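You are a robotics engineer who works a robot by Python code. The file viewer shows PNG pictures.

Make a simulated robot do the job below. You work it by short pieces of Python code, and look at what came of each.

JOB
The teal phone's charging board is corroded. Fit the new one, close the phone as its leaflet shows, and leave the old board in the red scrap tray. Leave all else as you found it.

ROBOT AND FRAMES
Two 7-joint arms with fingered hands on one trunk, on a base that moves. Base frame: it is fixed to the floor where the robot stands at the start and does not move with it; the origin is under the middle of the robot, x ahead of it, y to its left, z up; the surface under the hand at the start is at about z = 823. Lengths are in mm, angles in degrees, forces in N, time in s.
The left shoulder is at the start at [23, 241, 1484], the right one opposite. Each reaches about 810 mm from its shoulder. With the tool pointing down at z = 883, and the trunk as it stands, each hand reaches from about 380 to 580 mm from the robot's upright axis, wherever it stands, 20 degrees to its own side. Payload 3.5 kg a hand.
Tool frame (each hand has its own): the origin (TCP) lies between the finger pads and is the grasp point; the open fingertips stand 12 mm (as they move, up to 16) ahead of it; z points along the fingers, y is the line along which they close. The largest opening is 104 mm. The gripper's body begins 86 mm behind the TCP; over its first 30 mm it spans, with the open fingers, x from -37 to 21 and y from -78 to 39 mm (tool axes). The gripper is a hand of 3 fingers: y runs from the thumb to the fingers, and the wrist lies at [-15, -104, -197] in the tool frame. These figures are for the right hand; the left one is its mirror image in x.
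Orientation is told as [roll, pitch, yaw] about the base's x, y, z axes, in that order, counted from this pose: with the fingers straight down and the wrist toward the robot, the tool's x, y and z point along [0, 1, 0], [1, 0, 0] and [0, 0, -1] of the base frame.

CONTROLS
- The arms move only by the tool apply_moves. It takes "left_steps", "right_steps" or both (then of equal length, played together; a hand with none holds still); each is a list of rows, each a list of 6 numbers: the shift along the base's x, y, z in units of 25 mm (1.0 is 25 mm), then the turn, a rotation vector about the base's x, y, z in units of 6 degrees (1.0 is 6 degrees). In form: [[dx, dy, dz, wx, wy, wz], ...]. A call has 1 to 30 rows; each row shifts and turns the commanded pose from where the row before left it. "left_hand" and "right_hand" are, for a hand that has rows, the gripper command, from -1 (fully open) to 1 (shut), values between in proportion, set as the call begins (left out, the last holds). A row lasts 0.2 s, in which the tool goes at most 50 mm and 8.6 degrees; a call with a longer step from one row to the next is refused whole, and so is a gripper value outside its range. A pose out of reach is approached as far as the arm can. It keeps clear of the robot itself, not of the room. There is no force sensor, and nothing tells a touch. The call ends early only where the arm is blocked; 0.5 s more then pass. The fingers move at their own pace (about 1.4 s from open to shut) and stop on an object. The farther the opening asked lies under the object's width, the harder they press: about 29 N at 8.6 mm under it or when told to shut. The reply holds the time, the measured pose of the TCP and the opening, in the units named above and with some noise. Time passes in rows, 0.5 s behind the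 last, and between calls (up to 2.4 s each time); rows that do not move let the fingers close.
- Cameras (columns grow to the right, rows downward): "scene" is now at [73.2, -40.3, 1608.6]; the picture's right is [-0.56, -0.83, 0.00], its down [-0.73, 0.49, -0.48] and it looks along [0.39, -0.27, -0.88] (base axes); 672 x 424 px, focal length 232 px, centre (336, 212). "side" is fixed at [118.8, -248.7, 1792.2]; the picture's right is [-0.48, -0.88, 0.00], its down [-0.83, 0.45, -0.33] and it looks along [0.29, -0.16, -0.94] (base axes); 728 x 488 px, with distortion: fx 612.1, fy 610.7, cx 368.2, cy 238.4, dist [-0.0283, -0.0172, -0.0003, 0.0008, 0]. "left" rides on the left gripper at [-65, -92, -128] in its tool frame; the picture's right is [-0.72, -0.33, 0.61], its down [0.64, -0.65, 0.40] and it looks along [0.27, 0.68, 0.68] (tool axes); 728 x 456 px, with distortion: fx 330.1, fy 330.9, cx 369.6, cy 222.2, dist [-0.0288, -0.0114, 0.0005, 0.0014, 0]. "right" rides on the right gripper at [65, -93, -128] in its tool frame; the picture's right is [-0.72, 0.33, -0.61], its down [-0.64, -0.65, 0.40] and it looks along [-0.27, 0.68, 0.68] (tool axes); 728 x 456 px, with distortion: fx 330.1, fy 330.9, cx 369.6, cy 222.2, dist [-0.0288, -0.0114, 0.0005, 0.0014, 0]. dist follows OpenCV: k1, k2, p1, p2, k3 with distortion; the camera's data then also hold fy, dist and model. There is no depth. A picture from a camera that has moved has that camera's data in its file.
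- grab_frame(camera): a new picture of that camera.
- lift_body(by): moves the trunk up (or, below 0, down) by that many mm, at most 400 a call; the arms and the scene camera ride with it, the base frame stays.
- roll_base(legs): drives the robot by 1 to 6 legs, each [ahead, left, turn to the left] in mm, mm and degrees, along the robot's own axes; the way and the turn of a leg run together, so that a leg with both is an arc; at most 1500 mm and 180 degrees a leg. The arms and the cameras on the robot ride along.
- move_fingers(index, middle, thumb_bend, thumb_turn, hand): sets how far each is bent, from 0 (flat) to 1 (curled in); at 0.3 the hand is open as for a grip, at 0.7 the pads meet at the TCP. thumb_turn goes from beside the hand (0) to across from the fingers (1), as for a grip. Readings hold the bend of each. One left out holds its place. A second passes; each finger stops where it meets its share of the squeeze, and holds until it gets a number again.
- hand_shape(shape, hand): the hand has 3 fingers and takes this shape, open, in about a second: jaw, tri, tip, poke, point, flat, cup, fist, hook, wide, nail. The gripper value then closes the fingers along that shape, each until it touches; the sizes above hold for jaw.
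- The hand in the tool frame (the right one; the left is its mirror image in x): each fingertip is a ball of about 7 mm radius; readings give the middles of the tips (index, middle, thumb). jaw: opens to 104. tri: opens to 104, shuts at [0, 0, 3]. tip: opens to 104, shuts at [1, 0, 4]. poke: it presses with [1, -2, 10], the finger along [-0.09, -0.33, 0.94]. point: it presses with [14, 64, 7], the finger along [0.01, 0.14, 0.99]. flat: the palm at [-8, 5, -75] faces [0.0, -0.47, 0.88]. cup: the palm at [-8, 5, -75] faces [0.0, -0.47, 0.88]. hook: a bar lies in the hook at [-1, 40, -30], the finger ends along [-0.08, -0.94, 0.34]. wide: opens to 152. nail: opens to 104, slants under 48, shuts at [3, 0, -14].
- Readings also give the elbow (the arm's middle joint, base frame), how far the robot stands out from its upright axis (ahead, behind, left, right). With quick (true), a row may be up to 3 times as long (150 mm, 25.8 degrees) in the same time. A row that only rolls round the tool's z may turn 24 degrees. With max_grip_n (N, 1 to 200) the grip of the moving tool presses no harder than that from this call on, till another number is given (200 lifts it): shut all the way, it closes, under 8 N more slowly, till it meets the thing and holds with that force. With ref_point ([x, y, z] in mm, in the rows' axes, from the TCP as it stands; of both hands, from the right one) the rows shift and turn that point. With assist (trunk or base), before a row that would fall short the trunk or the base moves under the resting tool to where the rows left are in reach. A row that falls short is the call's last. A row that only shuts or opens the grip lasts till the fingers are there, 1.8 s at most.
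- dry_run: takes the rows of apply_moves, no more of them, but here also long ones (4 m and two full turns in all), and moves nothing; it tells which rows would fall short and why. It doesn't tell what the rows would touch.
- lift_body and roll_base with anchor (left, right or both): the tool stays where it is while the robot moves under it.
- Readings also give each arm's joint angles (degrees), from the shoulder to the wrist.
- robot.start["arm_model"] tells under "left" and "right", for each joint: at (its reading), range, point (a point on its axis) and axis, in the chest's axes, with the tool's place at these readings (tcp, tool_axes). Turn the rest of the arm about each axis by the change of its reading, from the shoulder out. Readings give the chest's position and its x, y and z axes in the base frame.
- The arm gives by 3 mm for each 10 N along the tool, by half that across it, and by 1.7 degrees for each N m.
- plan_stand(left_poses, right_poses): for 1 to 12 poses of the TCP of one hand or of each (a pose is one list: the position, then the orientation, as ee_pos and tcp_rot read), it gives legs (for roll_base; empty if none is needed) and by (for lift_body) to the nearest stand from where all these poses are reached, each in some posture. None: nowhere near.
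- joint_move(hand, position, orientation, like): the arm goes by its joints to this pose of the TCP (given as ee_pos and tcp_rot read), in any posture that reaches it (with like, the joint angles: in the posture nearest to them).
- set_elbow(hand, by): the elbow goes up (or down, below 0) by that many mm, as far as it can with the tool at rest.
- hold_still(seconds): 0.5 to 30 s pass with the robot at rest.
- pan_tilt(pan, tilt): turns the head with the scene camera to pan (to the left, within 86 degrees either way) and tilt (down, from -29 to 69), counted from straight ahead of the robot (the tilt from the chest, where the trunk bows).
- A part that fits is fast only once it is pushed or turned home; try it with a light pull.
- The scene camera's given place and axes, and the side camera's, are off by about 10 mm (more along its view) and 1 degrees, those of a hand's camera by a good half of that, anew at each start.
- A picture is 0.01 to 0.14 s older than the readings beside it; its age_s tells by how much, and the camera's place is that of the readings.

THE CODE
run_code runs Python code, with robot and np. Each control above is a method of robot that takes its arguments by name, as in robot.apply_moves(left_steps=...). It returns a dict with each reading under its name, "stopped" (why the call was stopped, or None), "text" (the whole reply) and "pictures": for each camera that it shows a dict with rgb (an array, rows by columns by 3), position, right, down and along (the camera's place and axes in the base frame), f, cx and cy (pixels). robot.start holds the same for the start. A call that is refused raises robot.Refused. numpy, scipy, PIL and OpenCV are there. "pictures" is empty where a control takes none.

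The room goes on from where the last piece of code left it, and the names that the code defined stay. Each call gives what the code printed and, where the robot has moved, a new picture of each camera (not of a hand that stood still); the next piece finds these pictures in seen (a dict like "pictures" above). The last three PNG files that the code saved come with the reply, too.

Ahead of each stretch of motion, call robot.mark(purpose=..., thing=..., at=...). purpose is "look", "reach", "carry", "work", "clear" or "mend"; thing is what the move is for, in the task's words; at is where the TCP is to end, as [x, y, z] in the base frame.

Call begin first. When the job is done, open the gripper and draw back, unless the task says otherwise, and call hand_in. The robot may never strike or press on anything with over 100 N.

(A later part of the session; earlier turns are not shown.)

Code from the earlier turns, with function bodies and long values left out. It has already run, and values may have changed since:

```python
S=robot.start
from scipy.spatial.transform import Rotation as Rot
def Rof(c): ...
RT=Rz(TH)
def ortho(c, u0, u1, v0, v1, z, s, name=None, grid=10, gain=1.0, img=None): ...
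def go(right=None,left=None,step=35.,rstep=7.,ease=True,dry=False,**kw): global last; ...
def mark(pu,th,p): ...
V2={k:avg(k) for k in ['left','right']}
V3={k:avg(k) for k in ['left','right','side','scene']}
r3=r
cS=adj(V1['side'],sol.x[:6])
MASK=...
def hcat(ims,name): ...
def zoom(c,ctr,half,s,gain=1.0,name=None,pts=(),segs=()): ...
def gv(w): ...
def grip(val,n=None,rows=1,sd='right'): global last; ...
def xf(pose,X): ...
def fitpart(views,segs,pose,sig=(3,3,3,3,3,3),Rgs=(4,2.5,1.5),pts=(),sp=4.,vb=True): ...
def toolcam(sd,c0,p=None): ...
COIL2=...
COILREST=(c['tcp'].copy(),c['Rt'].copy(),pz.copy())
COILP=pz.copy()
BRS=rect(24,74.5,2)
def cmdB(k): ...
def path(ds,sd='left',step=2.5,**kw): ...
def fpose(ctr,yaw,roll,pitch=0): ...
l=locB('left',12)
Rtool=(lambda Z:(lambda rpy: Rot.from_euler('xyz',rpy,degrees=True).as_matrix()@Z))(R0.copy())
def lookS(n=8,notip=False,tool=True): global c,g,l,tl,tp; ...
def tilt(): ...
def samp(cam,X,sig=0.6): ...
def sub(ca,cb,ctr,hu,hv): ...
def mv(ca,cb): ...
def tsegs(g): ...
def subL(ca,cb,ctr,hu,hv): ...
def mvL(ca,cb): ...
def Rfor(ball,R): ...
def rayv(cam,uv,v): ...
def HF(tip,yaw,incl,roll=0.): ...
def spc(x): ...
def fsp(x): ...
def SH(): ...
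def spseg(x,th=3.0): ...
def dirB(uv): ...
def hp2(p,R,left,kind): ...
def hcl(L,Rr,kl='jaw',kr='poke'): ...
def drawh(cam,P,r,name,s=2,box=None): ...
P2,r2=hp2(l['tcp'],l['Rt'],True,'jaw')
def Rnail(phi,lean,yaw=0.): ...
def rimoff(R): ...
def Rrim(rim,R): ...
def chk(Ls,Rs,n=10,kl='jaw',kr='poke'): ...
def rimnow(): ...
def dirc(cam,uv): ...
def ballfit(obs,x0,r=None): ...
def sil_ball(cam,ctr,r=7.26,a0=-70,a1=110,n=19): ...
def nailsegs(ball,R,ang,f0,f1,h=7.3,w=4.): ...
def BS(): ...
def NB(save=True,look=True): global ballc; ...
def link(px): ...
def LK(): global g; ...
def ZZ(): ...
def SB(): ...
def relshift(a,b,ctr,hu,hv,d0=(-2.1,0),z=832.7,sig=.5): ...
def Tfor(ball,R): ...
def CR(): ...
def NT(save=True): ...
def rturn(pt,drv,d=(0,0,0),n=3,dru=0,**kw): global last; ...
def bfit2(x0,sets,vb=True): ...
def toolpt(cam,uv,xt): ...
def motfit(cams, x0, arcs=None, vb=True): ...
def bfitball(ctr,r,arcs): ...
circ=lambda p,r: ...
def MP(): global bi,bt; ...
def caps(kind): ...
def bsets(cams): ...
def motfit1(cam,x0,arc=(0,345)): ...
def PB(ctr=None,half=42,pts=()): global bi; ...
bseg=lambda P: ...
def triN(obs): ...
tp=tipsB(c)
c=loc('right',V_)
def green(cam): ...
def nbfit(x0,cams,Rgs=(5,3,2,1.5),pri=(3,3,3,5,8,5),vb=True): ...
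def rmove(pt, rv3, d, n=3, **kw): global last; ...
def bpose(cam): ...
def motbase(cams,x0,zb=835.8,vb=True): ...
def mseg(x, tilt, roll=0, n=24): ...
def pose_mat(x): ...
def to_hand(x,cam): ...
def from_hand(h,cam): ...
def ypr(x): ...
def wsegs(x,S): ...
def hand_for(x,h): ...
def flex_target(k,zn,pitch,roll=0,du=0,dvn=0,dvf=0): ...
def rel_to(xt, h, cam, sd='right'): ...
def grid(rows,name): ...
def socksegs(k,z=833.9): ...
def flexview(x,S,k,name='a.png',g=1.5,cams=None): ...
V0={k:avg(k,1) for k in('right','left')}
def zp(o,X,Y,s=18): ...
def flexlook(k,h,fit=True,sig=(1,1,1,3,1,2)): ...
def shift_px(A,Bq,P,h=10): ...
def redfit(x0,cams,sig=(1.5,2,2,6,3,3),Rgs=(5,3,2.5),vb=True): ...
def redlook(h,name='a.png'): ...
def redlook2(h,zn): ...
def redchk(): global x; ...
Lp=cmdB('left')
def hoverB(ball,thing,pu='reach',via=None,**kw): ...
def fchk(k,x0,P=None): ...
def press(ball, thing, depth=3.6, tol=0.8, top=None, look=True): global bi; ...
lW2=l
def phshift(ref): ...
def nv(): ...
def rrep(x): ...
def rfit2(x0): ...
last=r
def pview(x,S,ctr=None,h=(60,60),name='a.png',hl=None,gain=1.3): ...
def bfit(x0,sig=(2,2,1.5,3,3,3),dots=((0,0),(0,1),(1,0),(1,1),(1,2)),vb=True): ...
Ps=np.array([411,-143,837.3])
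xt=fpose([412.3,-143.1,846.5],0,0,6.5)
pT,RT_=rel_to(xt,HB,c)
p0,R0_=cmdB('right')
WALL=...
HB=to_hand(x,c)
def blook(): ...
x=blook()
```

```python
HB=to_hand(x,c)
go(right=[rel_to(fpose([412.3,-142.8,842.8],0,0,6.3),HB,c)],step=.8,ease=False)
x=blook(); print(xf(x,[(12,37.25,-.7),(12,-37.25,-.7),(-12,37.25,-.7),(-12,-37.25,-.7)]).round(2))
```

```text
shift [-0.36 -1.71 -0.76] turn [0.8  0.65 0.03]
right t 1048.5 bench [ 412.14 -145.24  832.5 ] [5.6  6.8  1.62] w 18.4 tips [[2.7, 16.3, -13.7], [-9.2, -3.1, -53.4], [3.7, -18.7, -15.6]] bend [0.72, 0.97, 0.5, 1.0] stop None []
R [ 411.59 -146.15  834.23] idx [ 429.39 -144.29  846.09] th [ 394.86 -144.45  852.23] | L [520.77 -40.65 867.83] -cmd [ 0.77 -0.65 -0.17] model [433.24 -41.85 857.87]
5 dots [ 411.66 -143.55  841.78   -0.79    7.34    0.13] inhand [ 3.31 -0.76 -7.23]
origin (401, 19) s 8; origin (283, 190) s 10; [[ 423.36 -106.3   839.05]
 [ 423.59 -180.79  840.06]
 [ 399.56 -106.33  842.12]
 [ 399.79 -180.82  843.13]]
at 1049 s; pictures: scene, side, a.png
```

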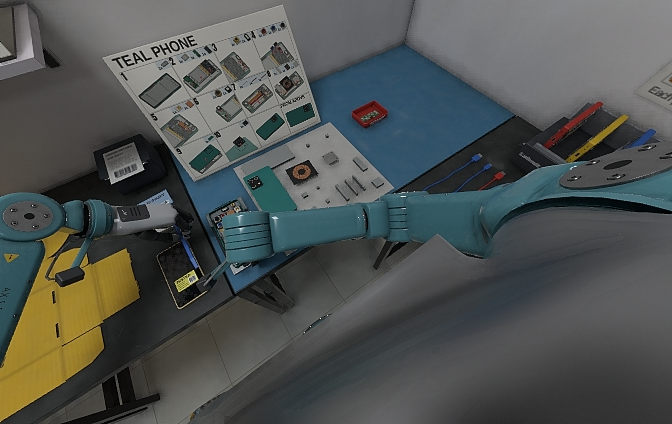

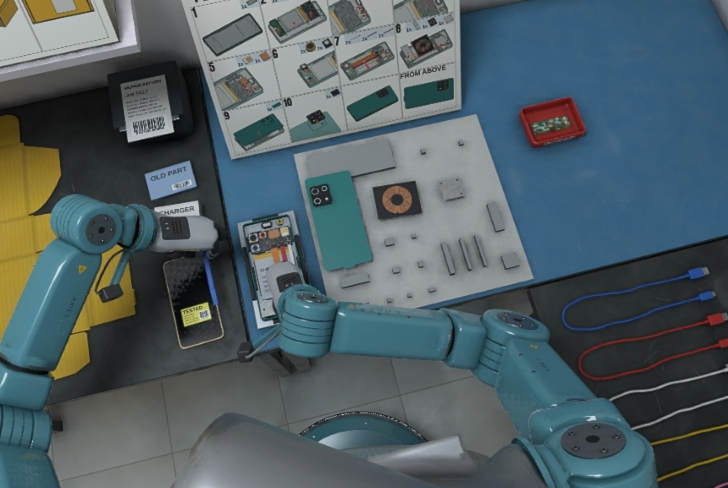

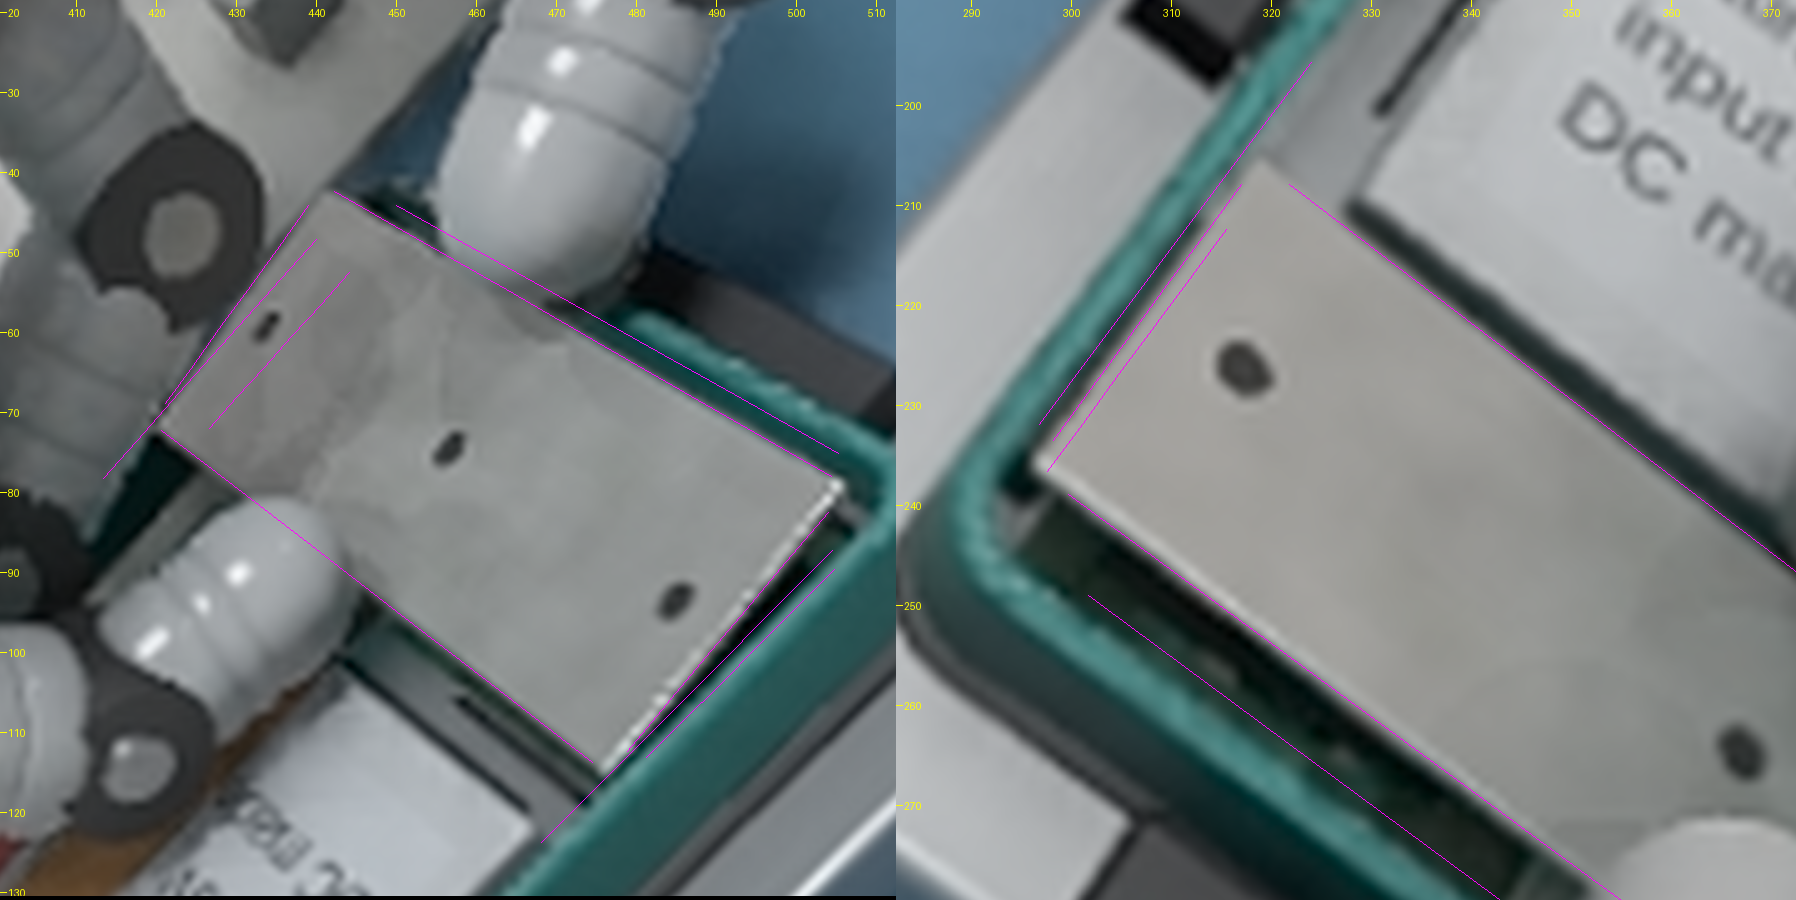

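```python
HB=to_hand(x,c)
path([(.3,.7,-.2),(0,0,-1.5)],sd='right',step=.6)
x=blook(); print(xf(x,[(12,37.25,-.7),(12,-37.25,-.7),(-12,37.25,-.7),(-12,-37.25,-.7)]).round(2),(c['tcp']-cmdB('right')[0]).round(2))
```

```text
right t 1049.5 bench [ 411.79 -146.26  831.2 ] [5.6  6.8  1.62] w 18.4 tips [[2.7, 16.3, -13.7], [-9.2, -3.1, -53.4], [3.7, -18.7, -15.6]] bend [0.72, 0.97, 0.5, 1.0] stop None []
R [ 412.22 -145.95  833.23] idx [ 430.02 -144.09  845.09] th [ 395.49 -144.23  851.23] | L [520.76 -40.65 867.87] -cmd [ 0.76 -0.65 -0.13] model [433.22 -41.83 857.92]
5 dots [ 412.35 -143.43  840.95   -0.87    7.15   -0.01] inhand [ 3.25 -0.72 -7.41]
origin (401, 21) s 8; origin (284, 190) s 10; [[ 424.14 -106.2   838.2 ]
 [ 424.2  -180.7   839.33]
 [ 400.33 -106.18  841.19]
 [ 400.39 -180.67  842.32]] [1.   2.73 0.74]
at 1049 s; pictures: scene, side, a.png
```

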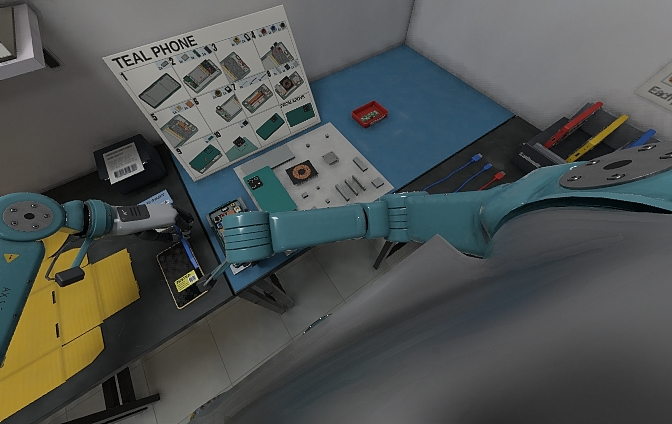

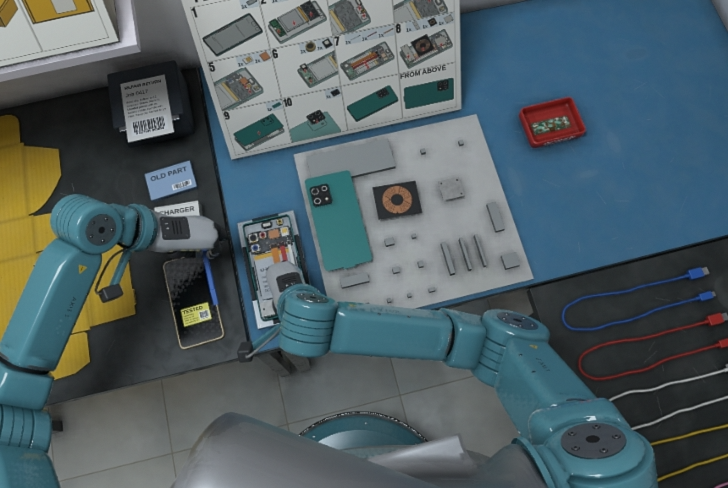

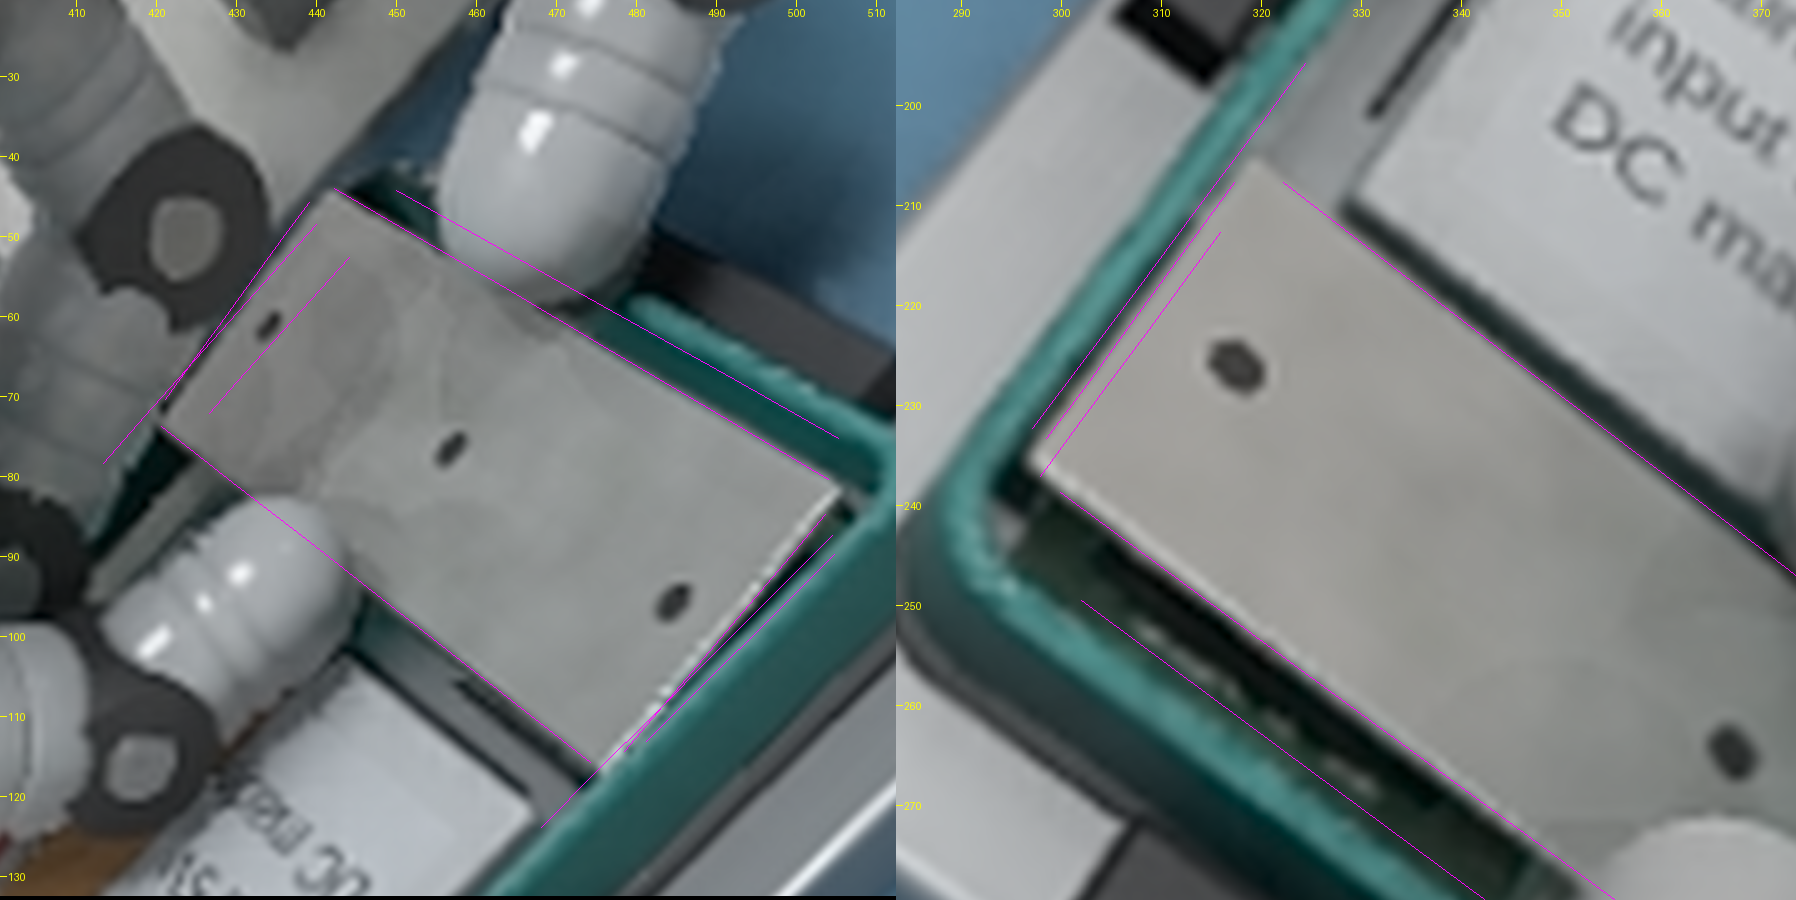

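```python
HB=to_hand(x,c)
rmove(xf(x,[(12,0,0)])[0],[.5,-1.5,0],[0,.3,-1.0],n=3)
x=blook(); print(xf(x,[(12,37.25,-.7),(12,-37.25,-.7),(-12,37.25,-.7),(-12,-37.25,-.7)]).round(2),(c['tcp']-cmdB('right')[0]).round(2))
cor=xf(x,[(12,37.25,-.7),(12,-37.25,-.7),(-12,37.25,-.7),(-12,-37.25,-.7)])
if cor[:,2].max()<841.6 and abs(x[0]-412.1)<1.2:
    mark('clear','bracket',c['tcp'])
    grip(gv(27),rows=2); lookS(tool=False)
    x=bfit(fpose([412,-143.2,838.1],0,0,0),vb=False)
    hcat([zoom(l,x[:3],(56,56),8,gain=1.4,segs=wsegs(x,BRS)+WALL),zoom(c,x[:3]+[0,25,0],(45,45),10,gain=1.4,segs=wsegs(x,BRS)+WALL)],'b.png')
```

```text
right t 1050.3 bench [ 412.31 -143.54  831.9 ] [6.2  5.4  1.62] w 18.4 tips [[2.7, 16.3, -13.7], [-9.2, -3.1, -53.4], [3.7, -18.7, -15.6]] bend [0.72, 0.97, 0.5, 1.0] stop None []
R [ 412.48 -145.55  832.14] idx [ 430.   -143.8   844.42] th [ 395.35 -144.    849.76] | L [520.77 -40.71 867.82] -cmd [ 0.77 -0.71 -0.18] model [433.24 -41.91 857.85]
5 dots [ 412.38 -143.14  839.8    -0.72    5.48   -0.01] inhand [ 3.2  -0.77 -7.33]
origin (402, 22) s 8; origin (283, 190) s 10; [[ 424.24 -105.91  837.49]
 [ 424.28 -180.41  838.43]
 [ 400.35 -105.89  839.78]
 [ 400.39 -180.39  840.72]] [1.1  2.77 0.98]
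right t 1051.5 bench [ 412.22 -143.56  831.8 ] [6.2  5.4  1.62] w 28.0 tips [[1.8, 20.0, -14.7], [-9.2, -3.1, -53.4], [1.5, -22.9, -15.1]] bend [0.71, 0.97, 0.5, 1.0] stop None []
R [ 412.42 -145.62  831.84] idx [ 433.73 -144.79  844.67] th [ 391.09 -146.33  849.14] | L [520.6  -40.85 867.74] -cmd [ 0.6  -0.85 -0.26] model [433.06 -42.05 857.76]
5 dots [ 411.96 -143.5   837.94   -0.51   -0.29    0.66] inhand [ 2.76 -0.98 -5.78]
origin (403, 23) s 8; origin (282, 192) s 10;
at 1052 s; pictures: scene, right, side, a.png, b.png
```

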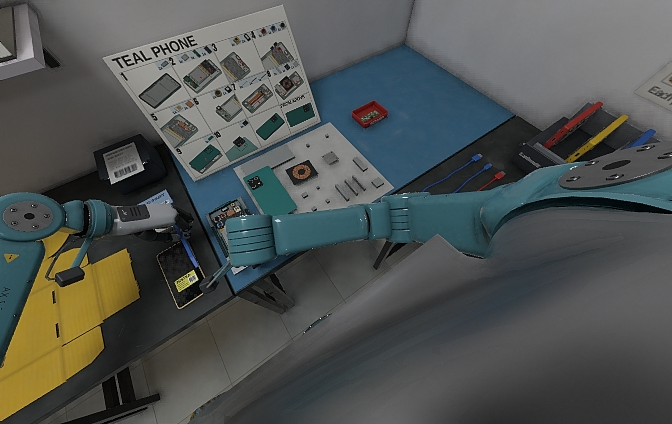

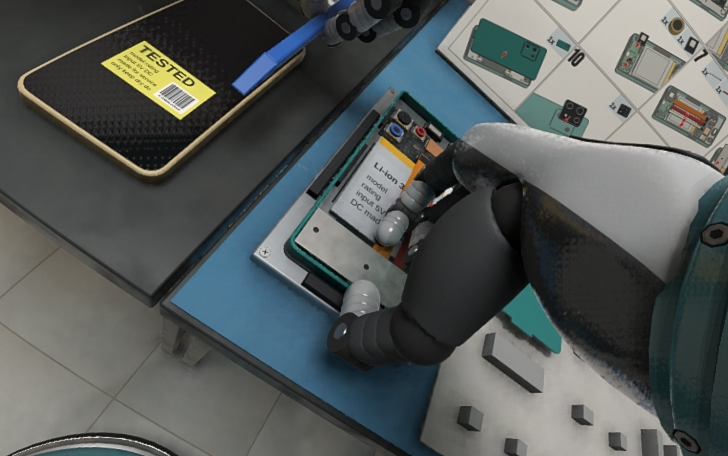

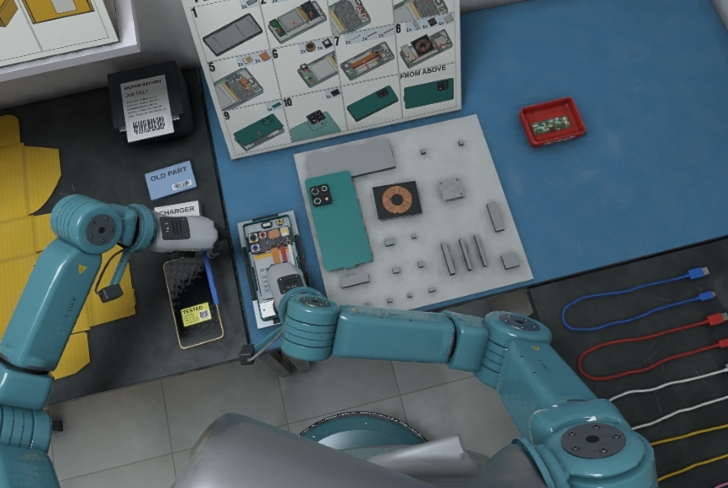

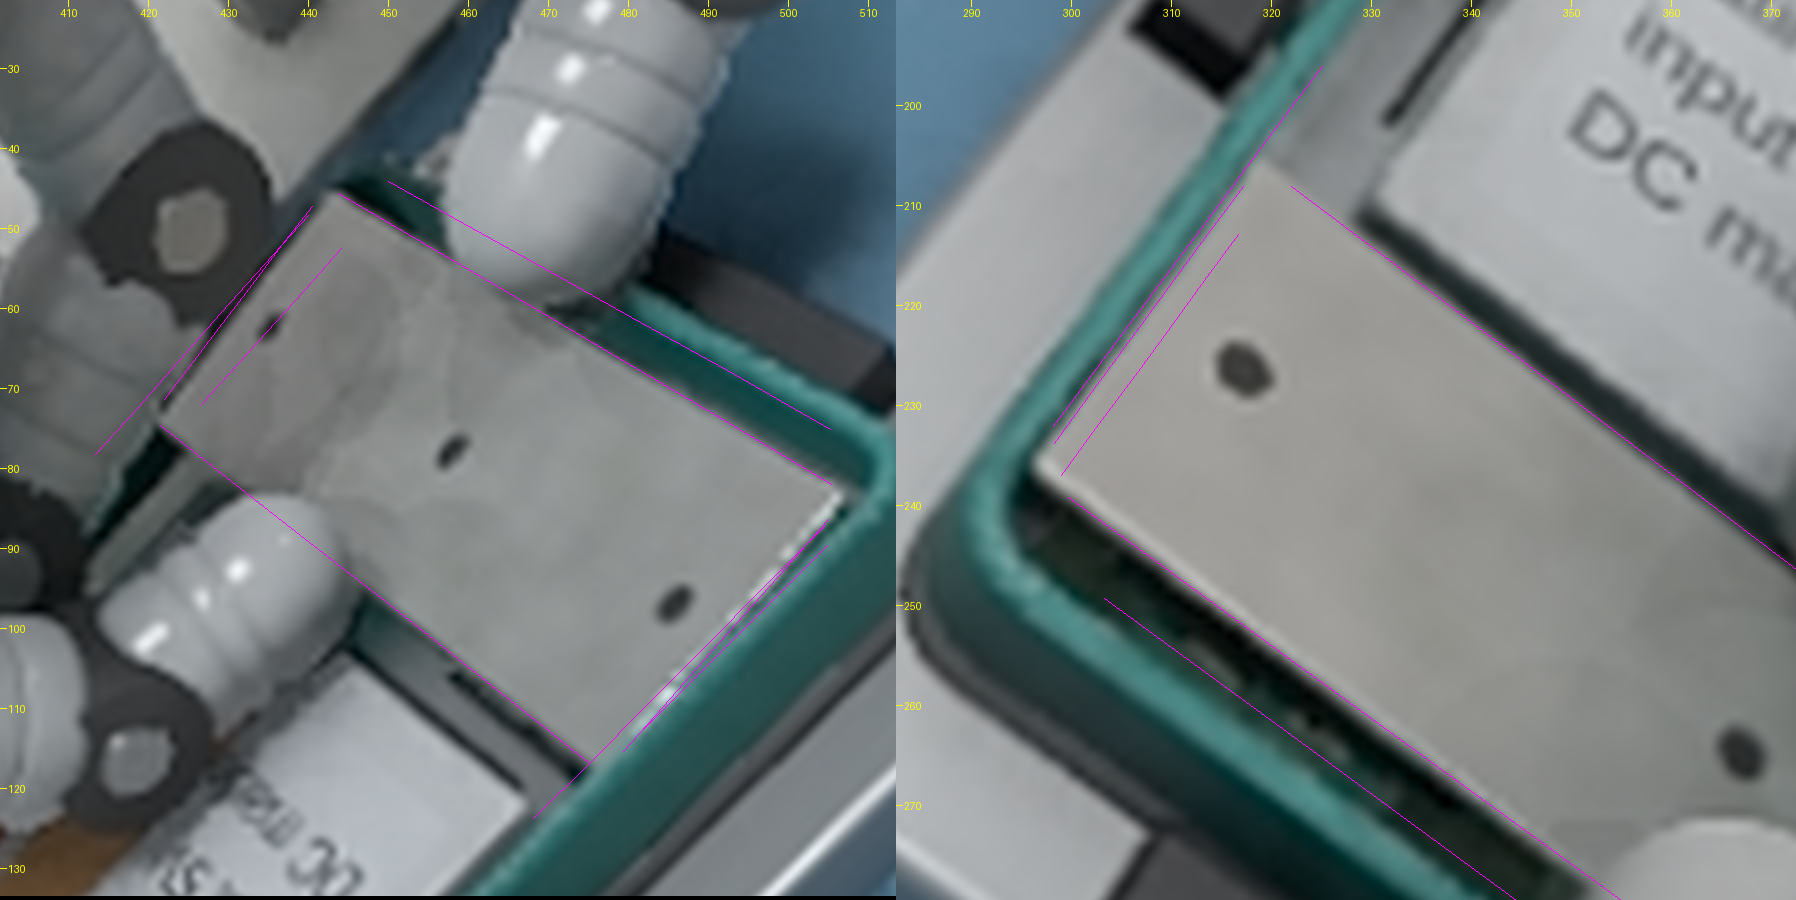

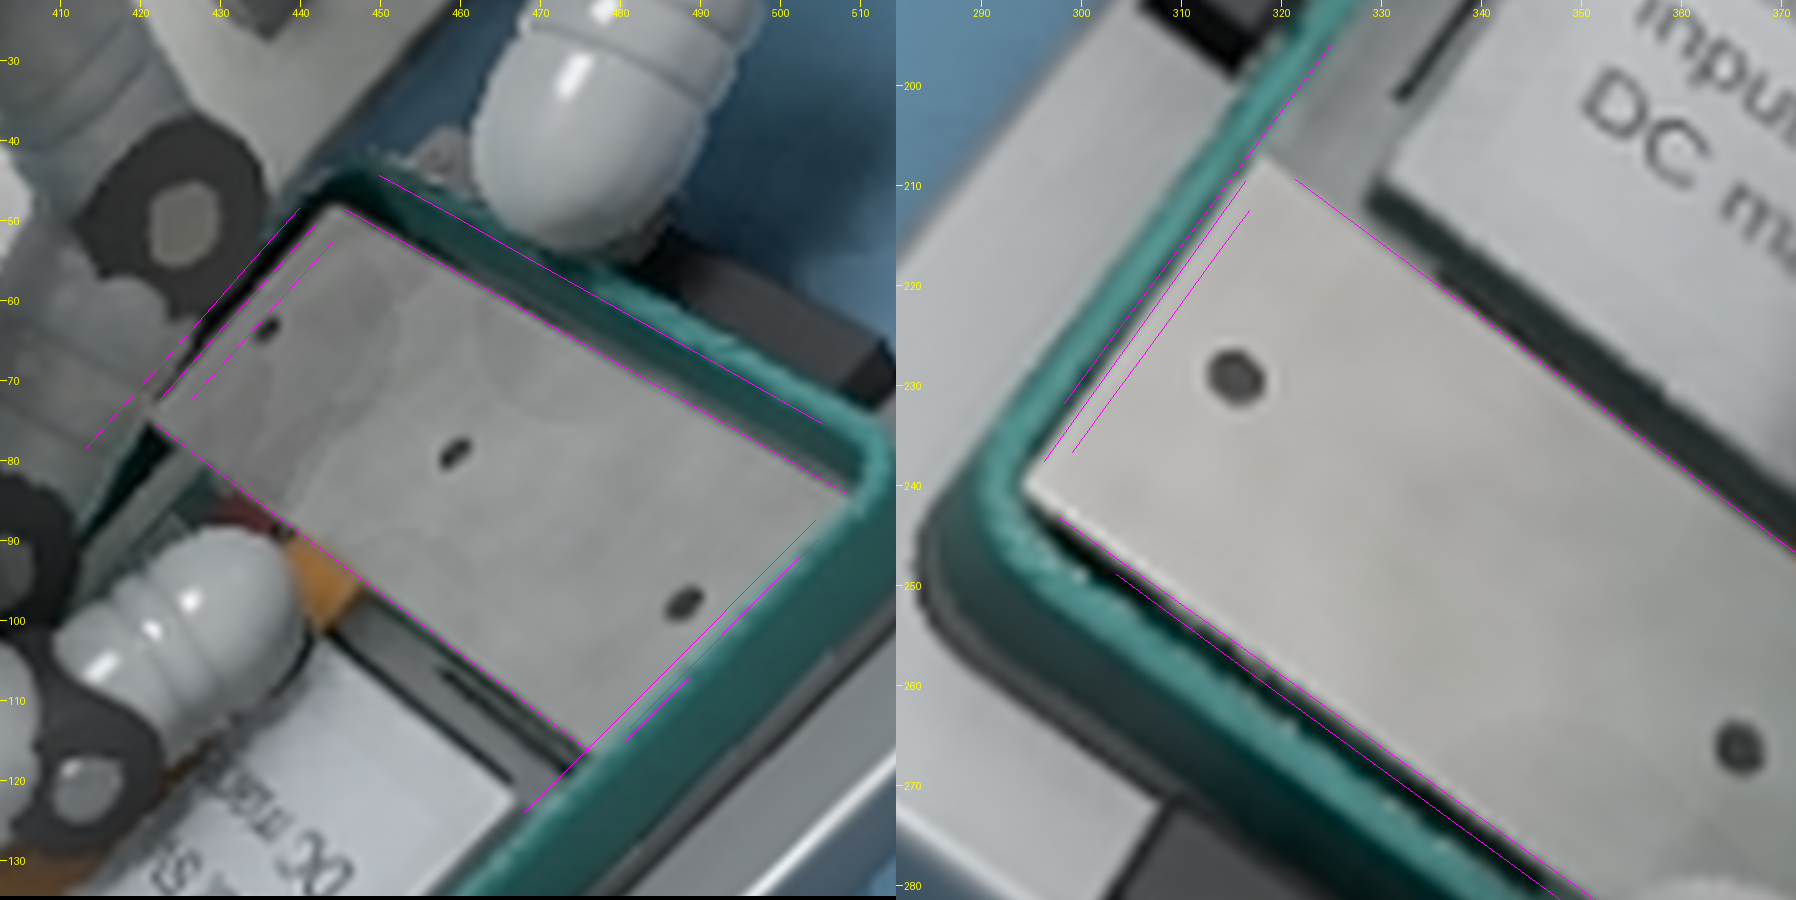

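```python
XBs=x.copy()
d=np.array([413.5,-143.3,0])-np.r_[tp[0][:2],0]
mark('work','bracket',c['tcp']+d+[0,0,-2])
path([(0,0,4.5),(d[0],d[1],0),(0,0,-1.5)],sd='right',step=5.,max_grip_n=200)
lookS(tool=False); off=c['tcp']-cmdB('right')[0]; dz=845.45-tp[0][2]
path([(0,0,dz+.5),(0,0,-5.5),(0,0,.01)],sd='right',step=1.5)
lookS(tool=False); print('give',(c['tcp']-cmdB('right')[0]-off).round(2)); phshift(lW2)
x=bfit(XBs,dots=((0,0),(1,0),(1,2)),vb=False)
hcat([zoom(l,x[:3],(56,56),8,gain=1.4,segs=wsegs(x,BRS)),zoom(c,x[:3]+[0,10,0],(60,60),7.5,gain=1.4,segs=wsegs(x,BRS))],'a.png')
print(COILP,COILREST,COIL2)
```

```text
right t 1053.2 bench [ 391.9  -144.18  834.  ] [6.2  5.5  1.62] w 28.1 tips [[2.1, 20.5, -14.8], [-9.1, -3.7, -47.8], [2.0, -21.7, -14.9]] bend [0.71, 0.93, 0.5, 1.0] stop None []
R [ 392.19 -144.43  834.19] idx [ 414.   -143.31  847.09] th [ 372.03 -144.58  851.23] | L [520.74 -40.76 867.74] -cmd [ 0.74 -0.76 -0.26] model [433.2  -41.96 857.81]
right t 1054.7 bench [ 392.14 -145.46  831.8 ] [6.4  5.   1.52] w 27.0 tips [[2.1, 18.7, -15.1], [-9.1, -3.7, -47.8], [2.0, -21.7, -14.9]] bend [0.72, 0.93, 0.5, 1.0] stop None []
R [ 393.42 -144.88  832.3 ] idx [ 413.35 -143.94  845.86] th [ 373.1  -145.09  849.15] | L [520.48 -41.06 867.68] -cmd [ 0.48 -1.06 -0.32] model [432.94 -42.25 857.74]
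give [ 1.23 -0.45  4.74]
phone shift px [(array([-3.6, -0.8]), 0.32), (array([-1.6, -1.6]), 0.97), (array([0.8, 5. ]), 0.31), (array([-0.2,  0.4]), 0.99)]
3 dots [ 411.86 -142.84  837.91   -0.25   -0.82    0.52] inhand [ 2.34 17.93 -6.98]
origin (404, 24) s 8; origin (305, 170) s 7.5; [ 545.73 -366.26  834.1    -0.18    0.5    -4.28] (array([ 546.53, -366.31,  830.68]), array([[ 0.07,  1.  ,  0.02],
       [ 1.  , -0.07,  0.03],
       [ 0.03,  0.01, -1.  ]]), array([ 545.8 , -366.16,  834.14,   -0.04,    0.52,   -4.43])) [((np.float64(25.1), np.float64(0.0), 0), (np.float64(24.244738239855614), np.float64(6.496358032073271), 0)), ((np.float64(24.244738239855614), np.float64(6.496358032073271), 0), (np.float64(21.737237634989413), np.float64(12.549999999999999), 0)), ((np.float64(21.737237634989413), np.float64(12.549999999999999), 0), (np.float64(17.748380207782343), np.float64(17.748380207782343), 0)), ((np.float64(17.748380207782343), np.float64(17.748380207782343), 0), (np.float64(12.550000000000004), np.float64(21.73723763498941), 0)), ((np.float64(12.550000000000004), np.float64(21.73723763498941), 0), (np.float64(6.496358032073276), np.float64(24.244738239855614), 0)), ((np.float64(6.496358032073276), np.float64(24.244738239855614), 0), (np.float64(1.5369317329299284e-15), np.float64(25.1), 0)), ((np.float64(1.5369317329299284e-15), np.float64(25.1), 0), (np.float64(-6.496358032073268), np.float64(24.244738239855614), 0)), ((np.float64(-6.496358032073268), np.float64(24.244738239855614), 0), (np.float64(-12.549999999999995), np.float64(21.737237634989413), 0)), ((np.float64(-12.549999999999995), np.float64(21.737237634989413), 0), (np.float64(-17.748380207782343), np.float64(17.748380207782343), 0)), ((np.float64(-17.748380207782343), np.float64(17.748380207782343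), 0), (np.float64(-21.73723763498941), np.float64(12.55000000000001), 0)), ((np.float64(-21.73723763498941), np.float64(12.55000000000001), 0), (np.float64(-24.244738239855614), np.float64(6.496358032073278), 0)), ((np.float64(-24.244738239855614), np.float64(6.496358032073278), 0), (np.float64(-25.1), np.float64(3.0738634658598568e-15), 0)), ((np.float64(-25.1), np.float64(3.0738634658598568e-15), 0), (np.float64(-24.244738239855618), np.float64(-6.496358032073261), 0)), ((np.float64(-24.244738239855618), np.float64(-6.496358032073261), 0), (np.float64(-21.737237634989416), np.float64(-12.549999999999994), 0)), ((np.float64(-21.737237634989416), np.float64(-12.549999999999994), 0), (np.float64(-17.748380207782354), np.float64(-17.748380207782333), 0)), ((np.float64(-17.748380207782354), np.float64(-17.748380207782333), 0), (np.float64(-12.550000000000011), np.float64(-21.737237634989405), 0)), ((np.float64(-12.550000000000011), np.float64(-21.737237634989405), 0), (np.float64(-6.4963580320732905), np.float64(-24.24473823985561), 0)), ((np.float64(-6.4963580320732905), np.float64(-24.24473823985561), 0), (np.float64(-4.610795198789785e-15), np.float64(-25.1), 0)), ((np.float64(-4.610795198789785e-15), np.float64(-25.1), 0), (np.float64(6.4963580320732595), np.float64(-24.244738239855618), 0)), ((np.float64(6.4963580320732595), np.float64(-24.244738239855618), 0), (np.float64(12.549999999999985), np.float64(-21.73723763498942), 0)), ((np.float64(12.549999999999985), np.float64(-21.73723763498942), 0), (np.float64(17.74838020778234), np.float64(-17.748380207782347), 0)), ((np.float64(17.74838020778234), np.float64(-17.748380207782347), 0), (np.float64(21.737237634989405), np.float64(-12.550000000000011), 0)), ((np.float64(21.737237634989405), np.float64(-12.550000000000011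), 0), (np.float64(24.24473823985561), np.float64(-6.496358032073291), 0)), ((np.float64(24.24473823985561), np.float64(-6.496358032073291), 0), (np.float64(25.1), np.float64(-6.1477269317197136e-15), 0)), ((np.float64(10.6), np.float64(0.0), 0), (np.float64(10.238813758664124), np.float64(2.74348187808672), 0)), ((np.float64(10.238813758664124), np.float64(2.74348187808672), 0), (np.float64(9.17986928011505), np.float64(5.299999999999999), 0)), ((np.float64(9.17986928011505), np.float64(5.299999999999999), 0), (np.float64(7.495331880577404), np.float64(7.495331880577403), 0)), ((np.float64(7.495331880577404), np.float64(7.495331880577403), 0), (np.float64(5.300000000000001), np.float64(9.17986928011505), 0)), ((np.float64(5.300000000000001), np.float64(9.17986928011505), 0), (np.float64(2.743481878086722), np.float64(10.238813758664122), 0)), ((np.float64(2.743481878086722), np.float64(10.238813758664122), 0), (np.float64(6.490628035480972e-16), np.float64(10.6), 0)), ((np.float64(6.490628035480972e-16), np.float64(10.6), 0), (np.float64(-2.7434818780867185), np.float64(10.238813758664124), 0)), ((np.float64(-2.7434818780867185), np.float64(10.238813758664124), 0), (np.float64(-5.299999999999997), np.float64(9.17986928011505), 0)), ((np.float64(-5.299999999999997), np.float64(9.17986928011505), 0), (np.float64(-7.495331880577403), np.float64(7.495331880577404), 0)), ((np.float64(-7.495331880577403), np.float64(7.495331880577404), 0), (np.float64(-9.179869280115048), np.float64(5.300000000000003), 0)), ((np.float64(-9.179869280115048), np.float64(5.300000000000003), 0), (np.float64(-10.238813758664122), np.float64(2.7434818780867225), 0)), ((np.float64(-10.238813758664122), np.float64(2.7434818780867225), 0), (np.float64(-10.6), np.float64(1.2981256070961944e-15), 0)), ((np.float64(-10.6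), np.float64(1.2981256070961944e-15), 0), (np.float64(-10.238813758664126), np.float64(-2.743481878086716), 0)), ((np.float64(-10.238813758664126), np.float64(-2.743481878086716), 0), (np.float64(-9.179869280115051), np.float64(-5.299999999999997), 0)), ((np.float64(-9.179869280115051), np.float64(-5.299999999999997), 0), (np.float64(-7.495331880577408), np.float64(-7.4953318805774), 0)), ((np.float64(-7.495331880577408), np.float64(-7.4953318805774), 0), (np.float64(-5.300000000000004), np.float64(-9.179869280115046), 0)), ((np.float64(-5.300000000000004), np.float64(-9.179869280115046), 0), (np.float64(-2.743481878086728), np.float64(-10.238813758664122), 0)), ((np.float64(-2.743481878086728), np.float64(-10.238813758664122), 0), (np.float64(-1.9471884106442914e-15), np.float64(-10.6), 0)), ((np.float64(-1.9471884106442914e-15), np.float64(-10.6), 0), (np.float64(2.743481878086715), np.float64(-10.238813758664126), 0)), ((np.float64(2.743481878086715), np.float64(-10.238813758664126), 0), (np.float64(5.299999999999993), np.float64(-9.179869280115053), 0)), ((np.float64(5.299999999999993), np.float64(-9.179869280115053), 0), (np.float64(7.495331880577401), np.float64(-7.495331880577405), 0)), ((np.float64(7.495331880577401), np.float64(-7.495331880577405), 0), (np.float64(9.179869280115046), np.float64(-5.300000000000004), 0)), ((np.float64(9.179869280115046), np.float64(-5.300000000000004), 0), (np.float64(10.238813758664122), np.float64(-2.7434818780867287), 0)), ((np.float64(10.238813758664122), np.float64(-2.7434818780867287), 0), (np.float64(10.6), np.float64(-2.5962512141923888e-15), 0)), ((-30.05, -37.2, -0.6), (-30.05, 37.2, -0.6)), ((30.05, -37.2, -0.6), (30.05, 37.2, -0.6)), ((-30, 37.25, -0.6), (30, 37.25, -0.6)), ((-30, -37.25, -0.6), (30, -37.25, -0.6))]
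at 1055 s; pictures: scene, right, side, a.png
```

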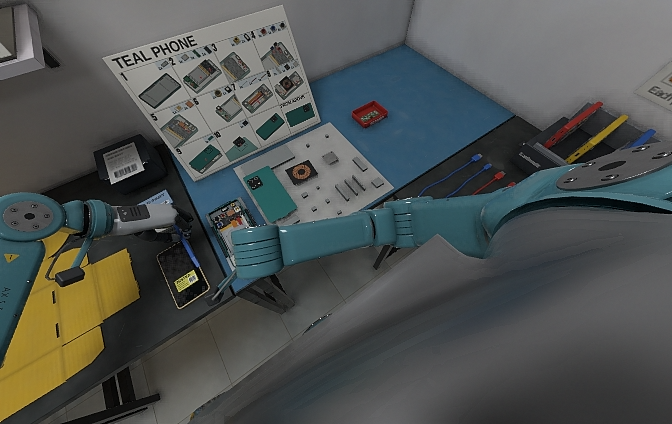

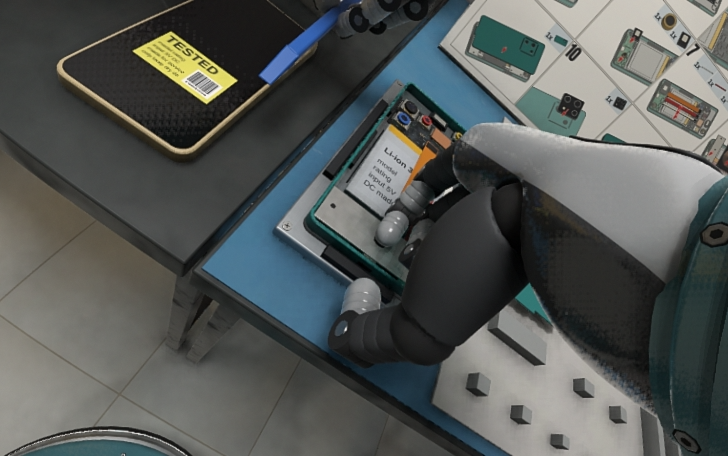

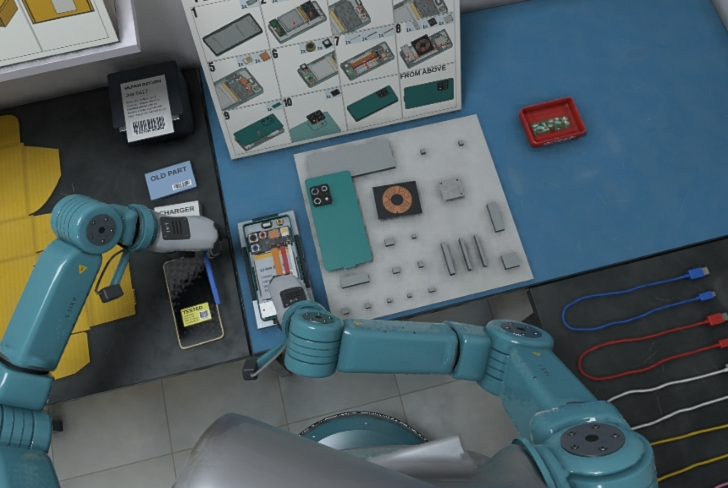

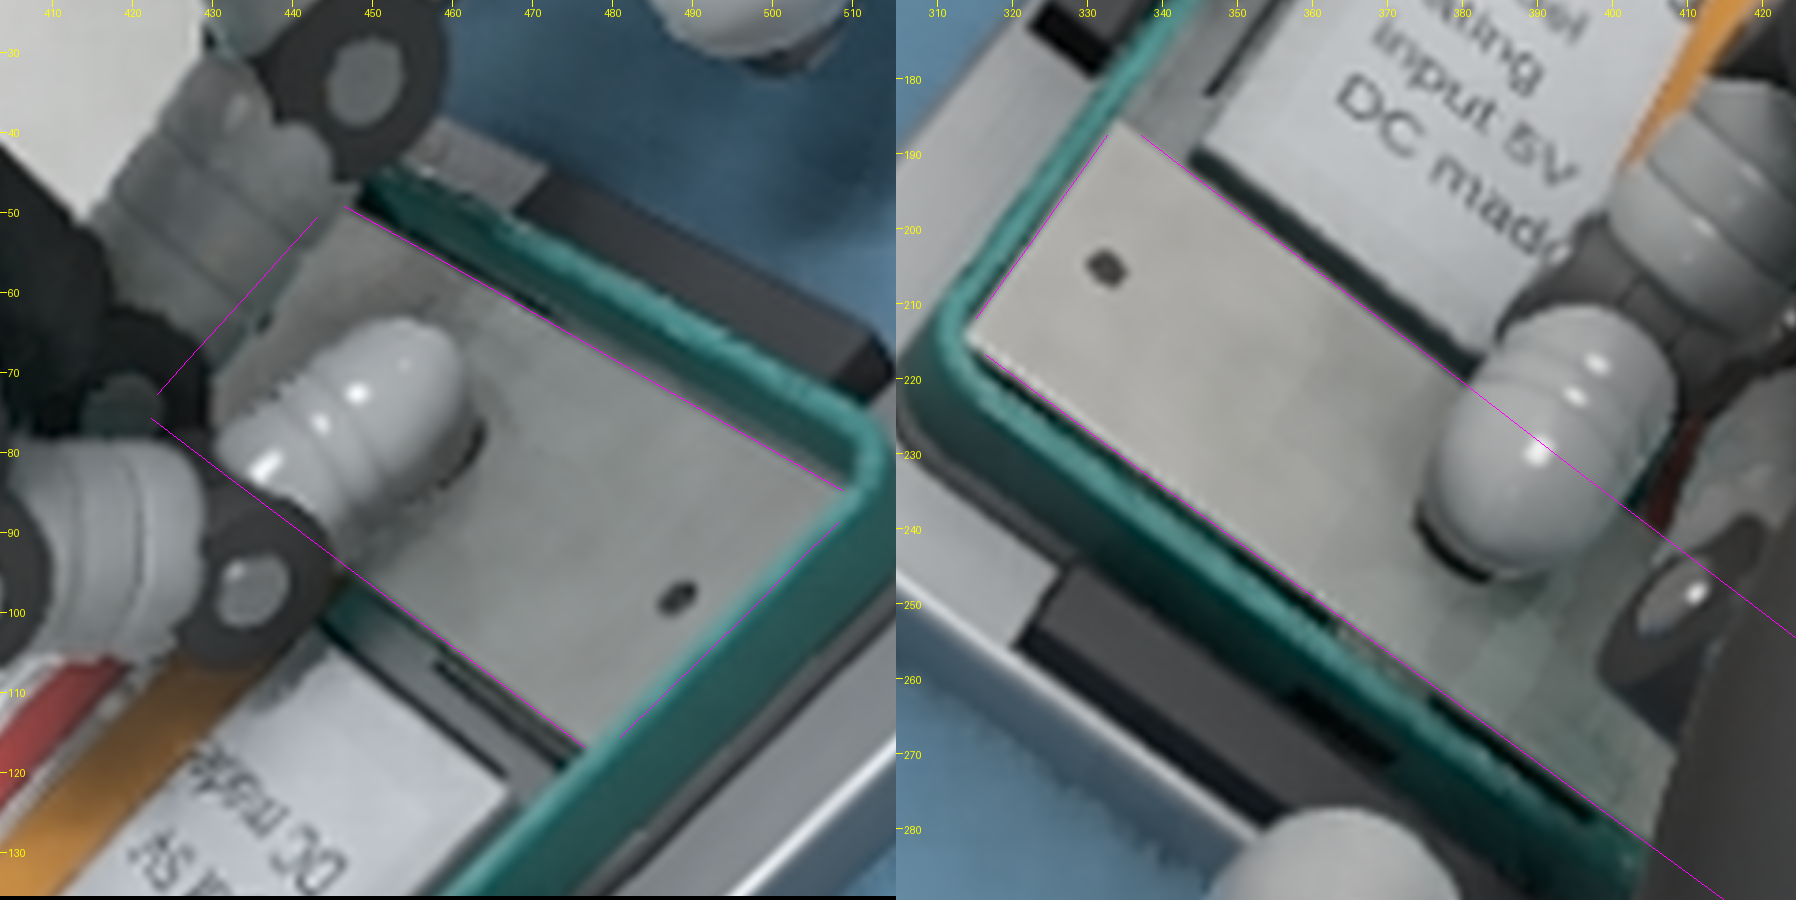

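```python
p0,R0_=cmdB('right'); RC=COILREST[1]; pc=COILREST[0]
mark('reach','coil',pc)
go(right=[(p0+[0,0,14],R0_),(p0+[25,-30,32],R0_),(pc+[-10,5,28],RC),(pc+[-1,-3,11],RC)],right_hand=gv(57))
lookS(tool=False); print(last['right_fingertips'],last['right_width'])
def cfit(x0,sig=(2,2,1.,2,2,3),vb=False,Rgs=(4,2.5,1.5)):
    x=fitpart([(c,MASK['right']),(l,MASK['left'])],COIL2,x0,sig=sig,Rgs=Rgs,vb=vb); print('coil',x.round(2),'inhand',to_hand(x,c)[0].round(2)); return x
XC=cfit(COILREST[2],vb=True)
pview(XC,COIL2,h=(90,90),hl=(44,44),gain=1.8)
```

```text
right t 1057.3 bench [ 546.3  -367.73  842.6 ] [ 1.7  -0.8  -4.68] w 57.2 tips [[-0.4, 36.5, -7.0], [-9.1, -3.7, -47.8], [-0.1, -35.9, -7.5]] bend [0.52, 0.93, 0.38, 1.0] stop None []
Traceback (most recent call last):
  File "code374", line 4, in lookS
    c=loc('right',V,vb=False); l=loc('left',V,vb=False,mask=MASK['left']); tp=tipsB(c); tl=tipsL(l)
  File "code58", line 9, in loc
    c0=V[k]; m=handmask(k,V) if mask is None else mask; x=np.zeros(6)
               ~~~~~~~~^^^^^
  File "code40", line 9, in handmask
    p,R=truepose(sd,V[sd]) if sd in V else CMD[sd]; tips=np.array(r[sd+'_fingertips']); caps=[]
        ~~~~~~~~^^^^^^^^^^
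  File "code19", line 3, in truepose
    R=Rof(c)@RC[sd].T; return c['position']-R@MN[sd],R
             ~~^^^^
IndexError: only integers, slices (`:`), ellipsis (`...`), numpy.newaxis (`None`) and integer or boolean arrays are valid indices
at 1057 s; pictures: scene, right, side
```

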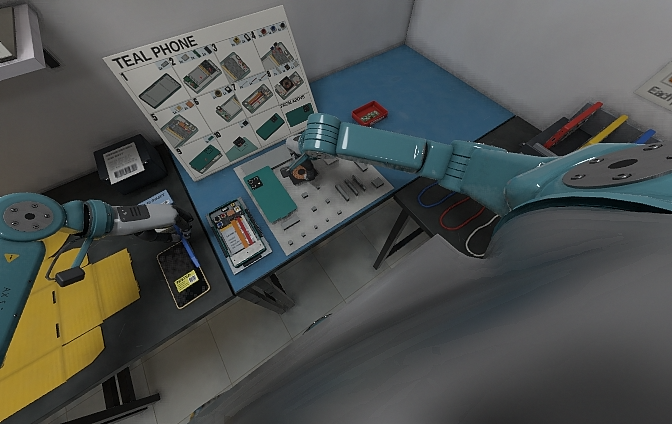

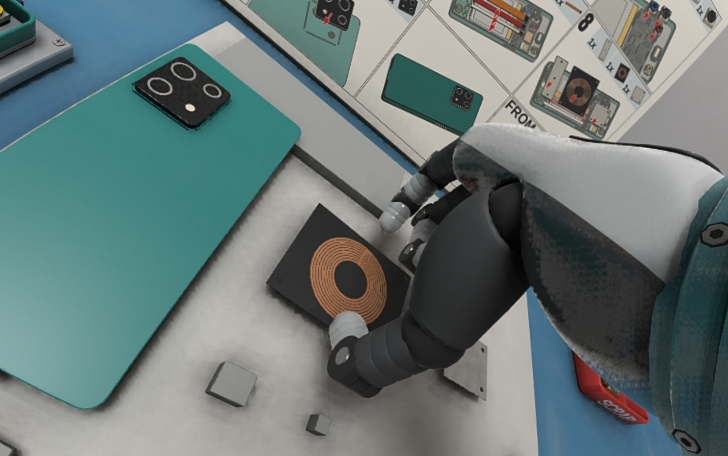

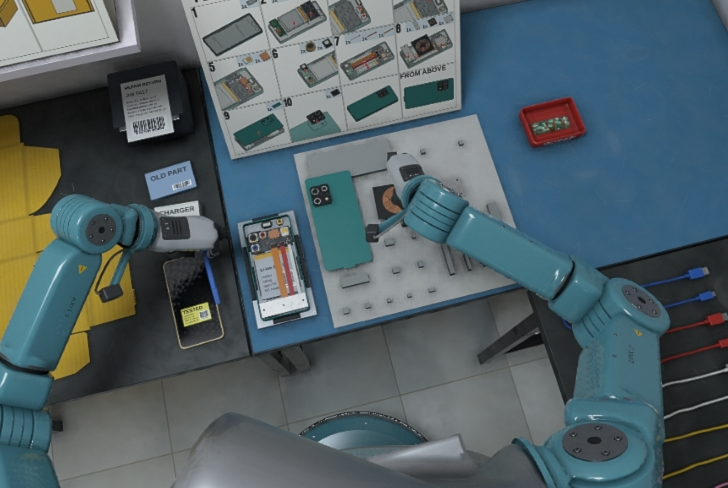

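```python
RC={'right':np.array([[-0.7197, 0.3273, -0.6123], [-0.641, -0.652, 0.405], [-0.2666, 0.684, 0.679]]).T,'left':np.array([[-0.7187, -0.327, 0.6137], [0.6411, -0.6534, 0.4026], [0.2693, 0.6827, 0.6792]]).T}
try:
    for sd in RC:
        ms=[Rtool(rr[sd+'_tcp_rot']).T@Rof(V[sd]) for V,rr in((V0,S),(V2,r2),(V3,r3))]+[RC[sd]]
        m=Rot.from_matrix(ms).mean().as_matrix(); print(sd,'recomputed diff',np.degrees(Rot.from_matrix(m@RC[sd].T).as_rotvec()).round(3))
except Exception as e: print('err',repr(e))
# exact recovery from stored localised pictures: Rt = RT.T @ Rof(c) @ Rof(toolcam).T
for sd,cm in(('right',c),('left',l)):
    Rtc=(RT@cm['Rt']).T@Rof(cm)
    tc=toolcam(sd,cm); M=Rof(tc)@RC[sd].T
    D=RC[sd].T@Rof(tc)
    new=Rtc@D.T
    print(sd,np.degrees(Rot.from_matrix(new@RC[sd].T).as_rotvec()).round(3))
    RC[sd]=Rot.from_matrix(new).as_matrix()
    print('check',np.degrees(Rot.from_matrix(Rof(toolcam(sd,cm))@Rtc.T).as_rotvec()).round(4))
```

```text
err IndexError('only integers, slices (`:`), ellipsis (`...`), numpy.newaxis (`None`) and integer or boolean arrays are valid indices')
right [-0.04 -0.03  0.05]
check [ 0. -0.  0.]
left [-0.05 -0.01 -0.02]
check [ 0. -0. -0.]
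at 1057 s; pictures: none, as the robot has not moved
```

```python
import inspect
lookS(tool=False)
print(cmdB('right'))
```

```text
R [ 547.14 -367.93  843.35] idx [ 583.37 -371.54  850.86] th [ 511.24 -365.25  850.34] | L [520.64 -40.78 867.64] -cmd [ 0.64 -0.78 -0.36] model [433.1  -41.99 857.7 ]
(array([ 545.53, -369.31,  841.68]), array([[ 0.07,  1.  ,  0.02],
       [ 1.  , -0.07,  0.03],
       [ 0.03,  0.01, -1.  ]]))
at 1057 s; pictures: none, as the robot has not moved
```

```python
print(COILREST)
cfit=fitpart([(c,MASK['right']),(l,MASK['left'])],COIL2,COILREST[2],sig=(2,2,1,2,2,3))
pview(cfit,COIL2,h=(130,100),hl=(90,70),gain=1.3)
```

```text
(array([ 546.53, -366.31,  830.68]), array([[ 0.07,  1.  ,  0.02],
       [ 1.  , -0.07,  0.03],
       [ 0.03,  0.01, -1.  ]]), array([ 545.8 , -366.16,  834.14,   -0.04,    0.52,   -4.43]))
pose [ 545.41 -366.48  833.84   -0.24    0.2    -4.6 ] n [119, 164] med 0.15 sd [0.05 0.04 0.05 0.1  0.09 0.11]
origin (198, 35) s 6.428571428571429; origin (221, 179) s 4.5;
at 1057 s; pictures: none, as the robot has not moved
```

View a.png

```text
The path a.png is not an absolute path, it should start with `/`. Maybe you meant /a.png?
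```

```python
import os
print(os.getcwd())
from PIL import Image
im=Image.open('a.png'); print(im.size); im.resize((im.size[0]*3//4,im.size[1]*3//4)).save('b.png')
```

```text
/workdir/runs/start0
(2327, 900)
at 1057 s; pictures: b.png
```

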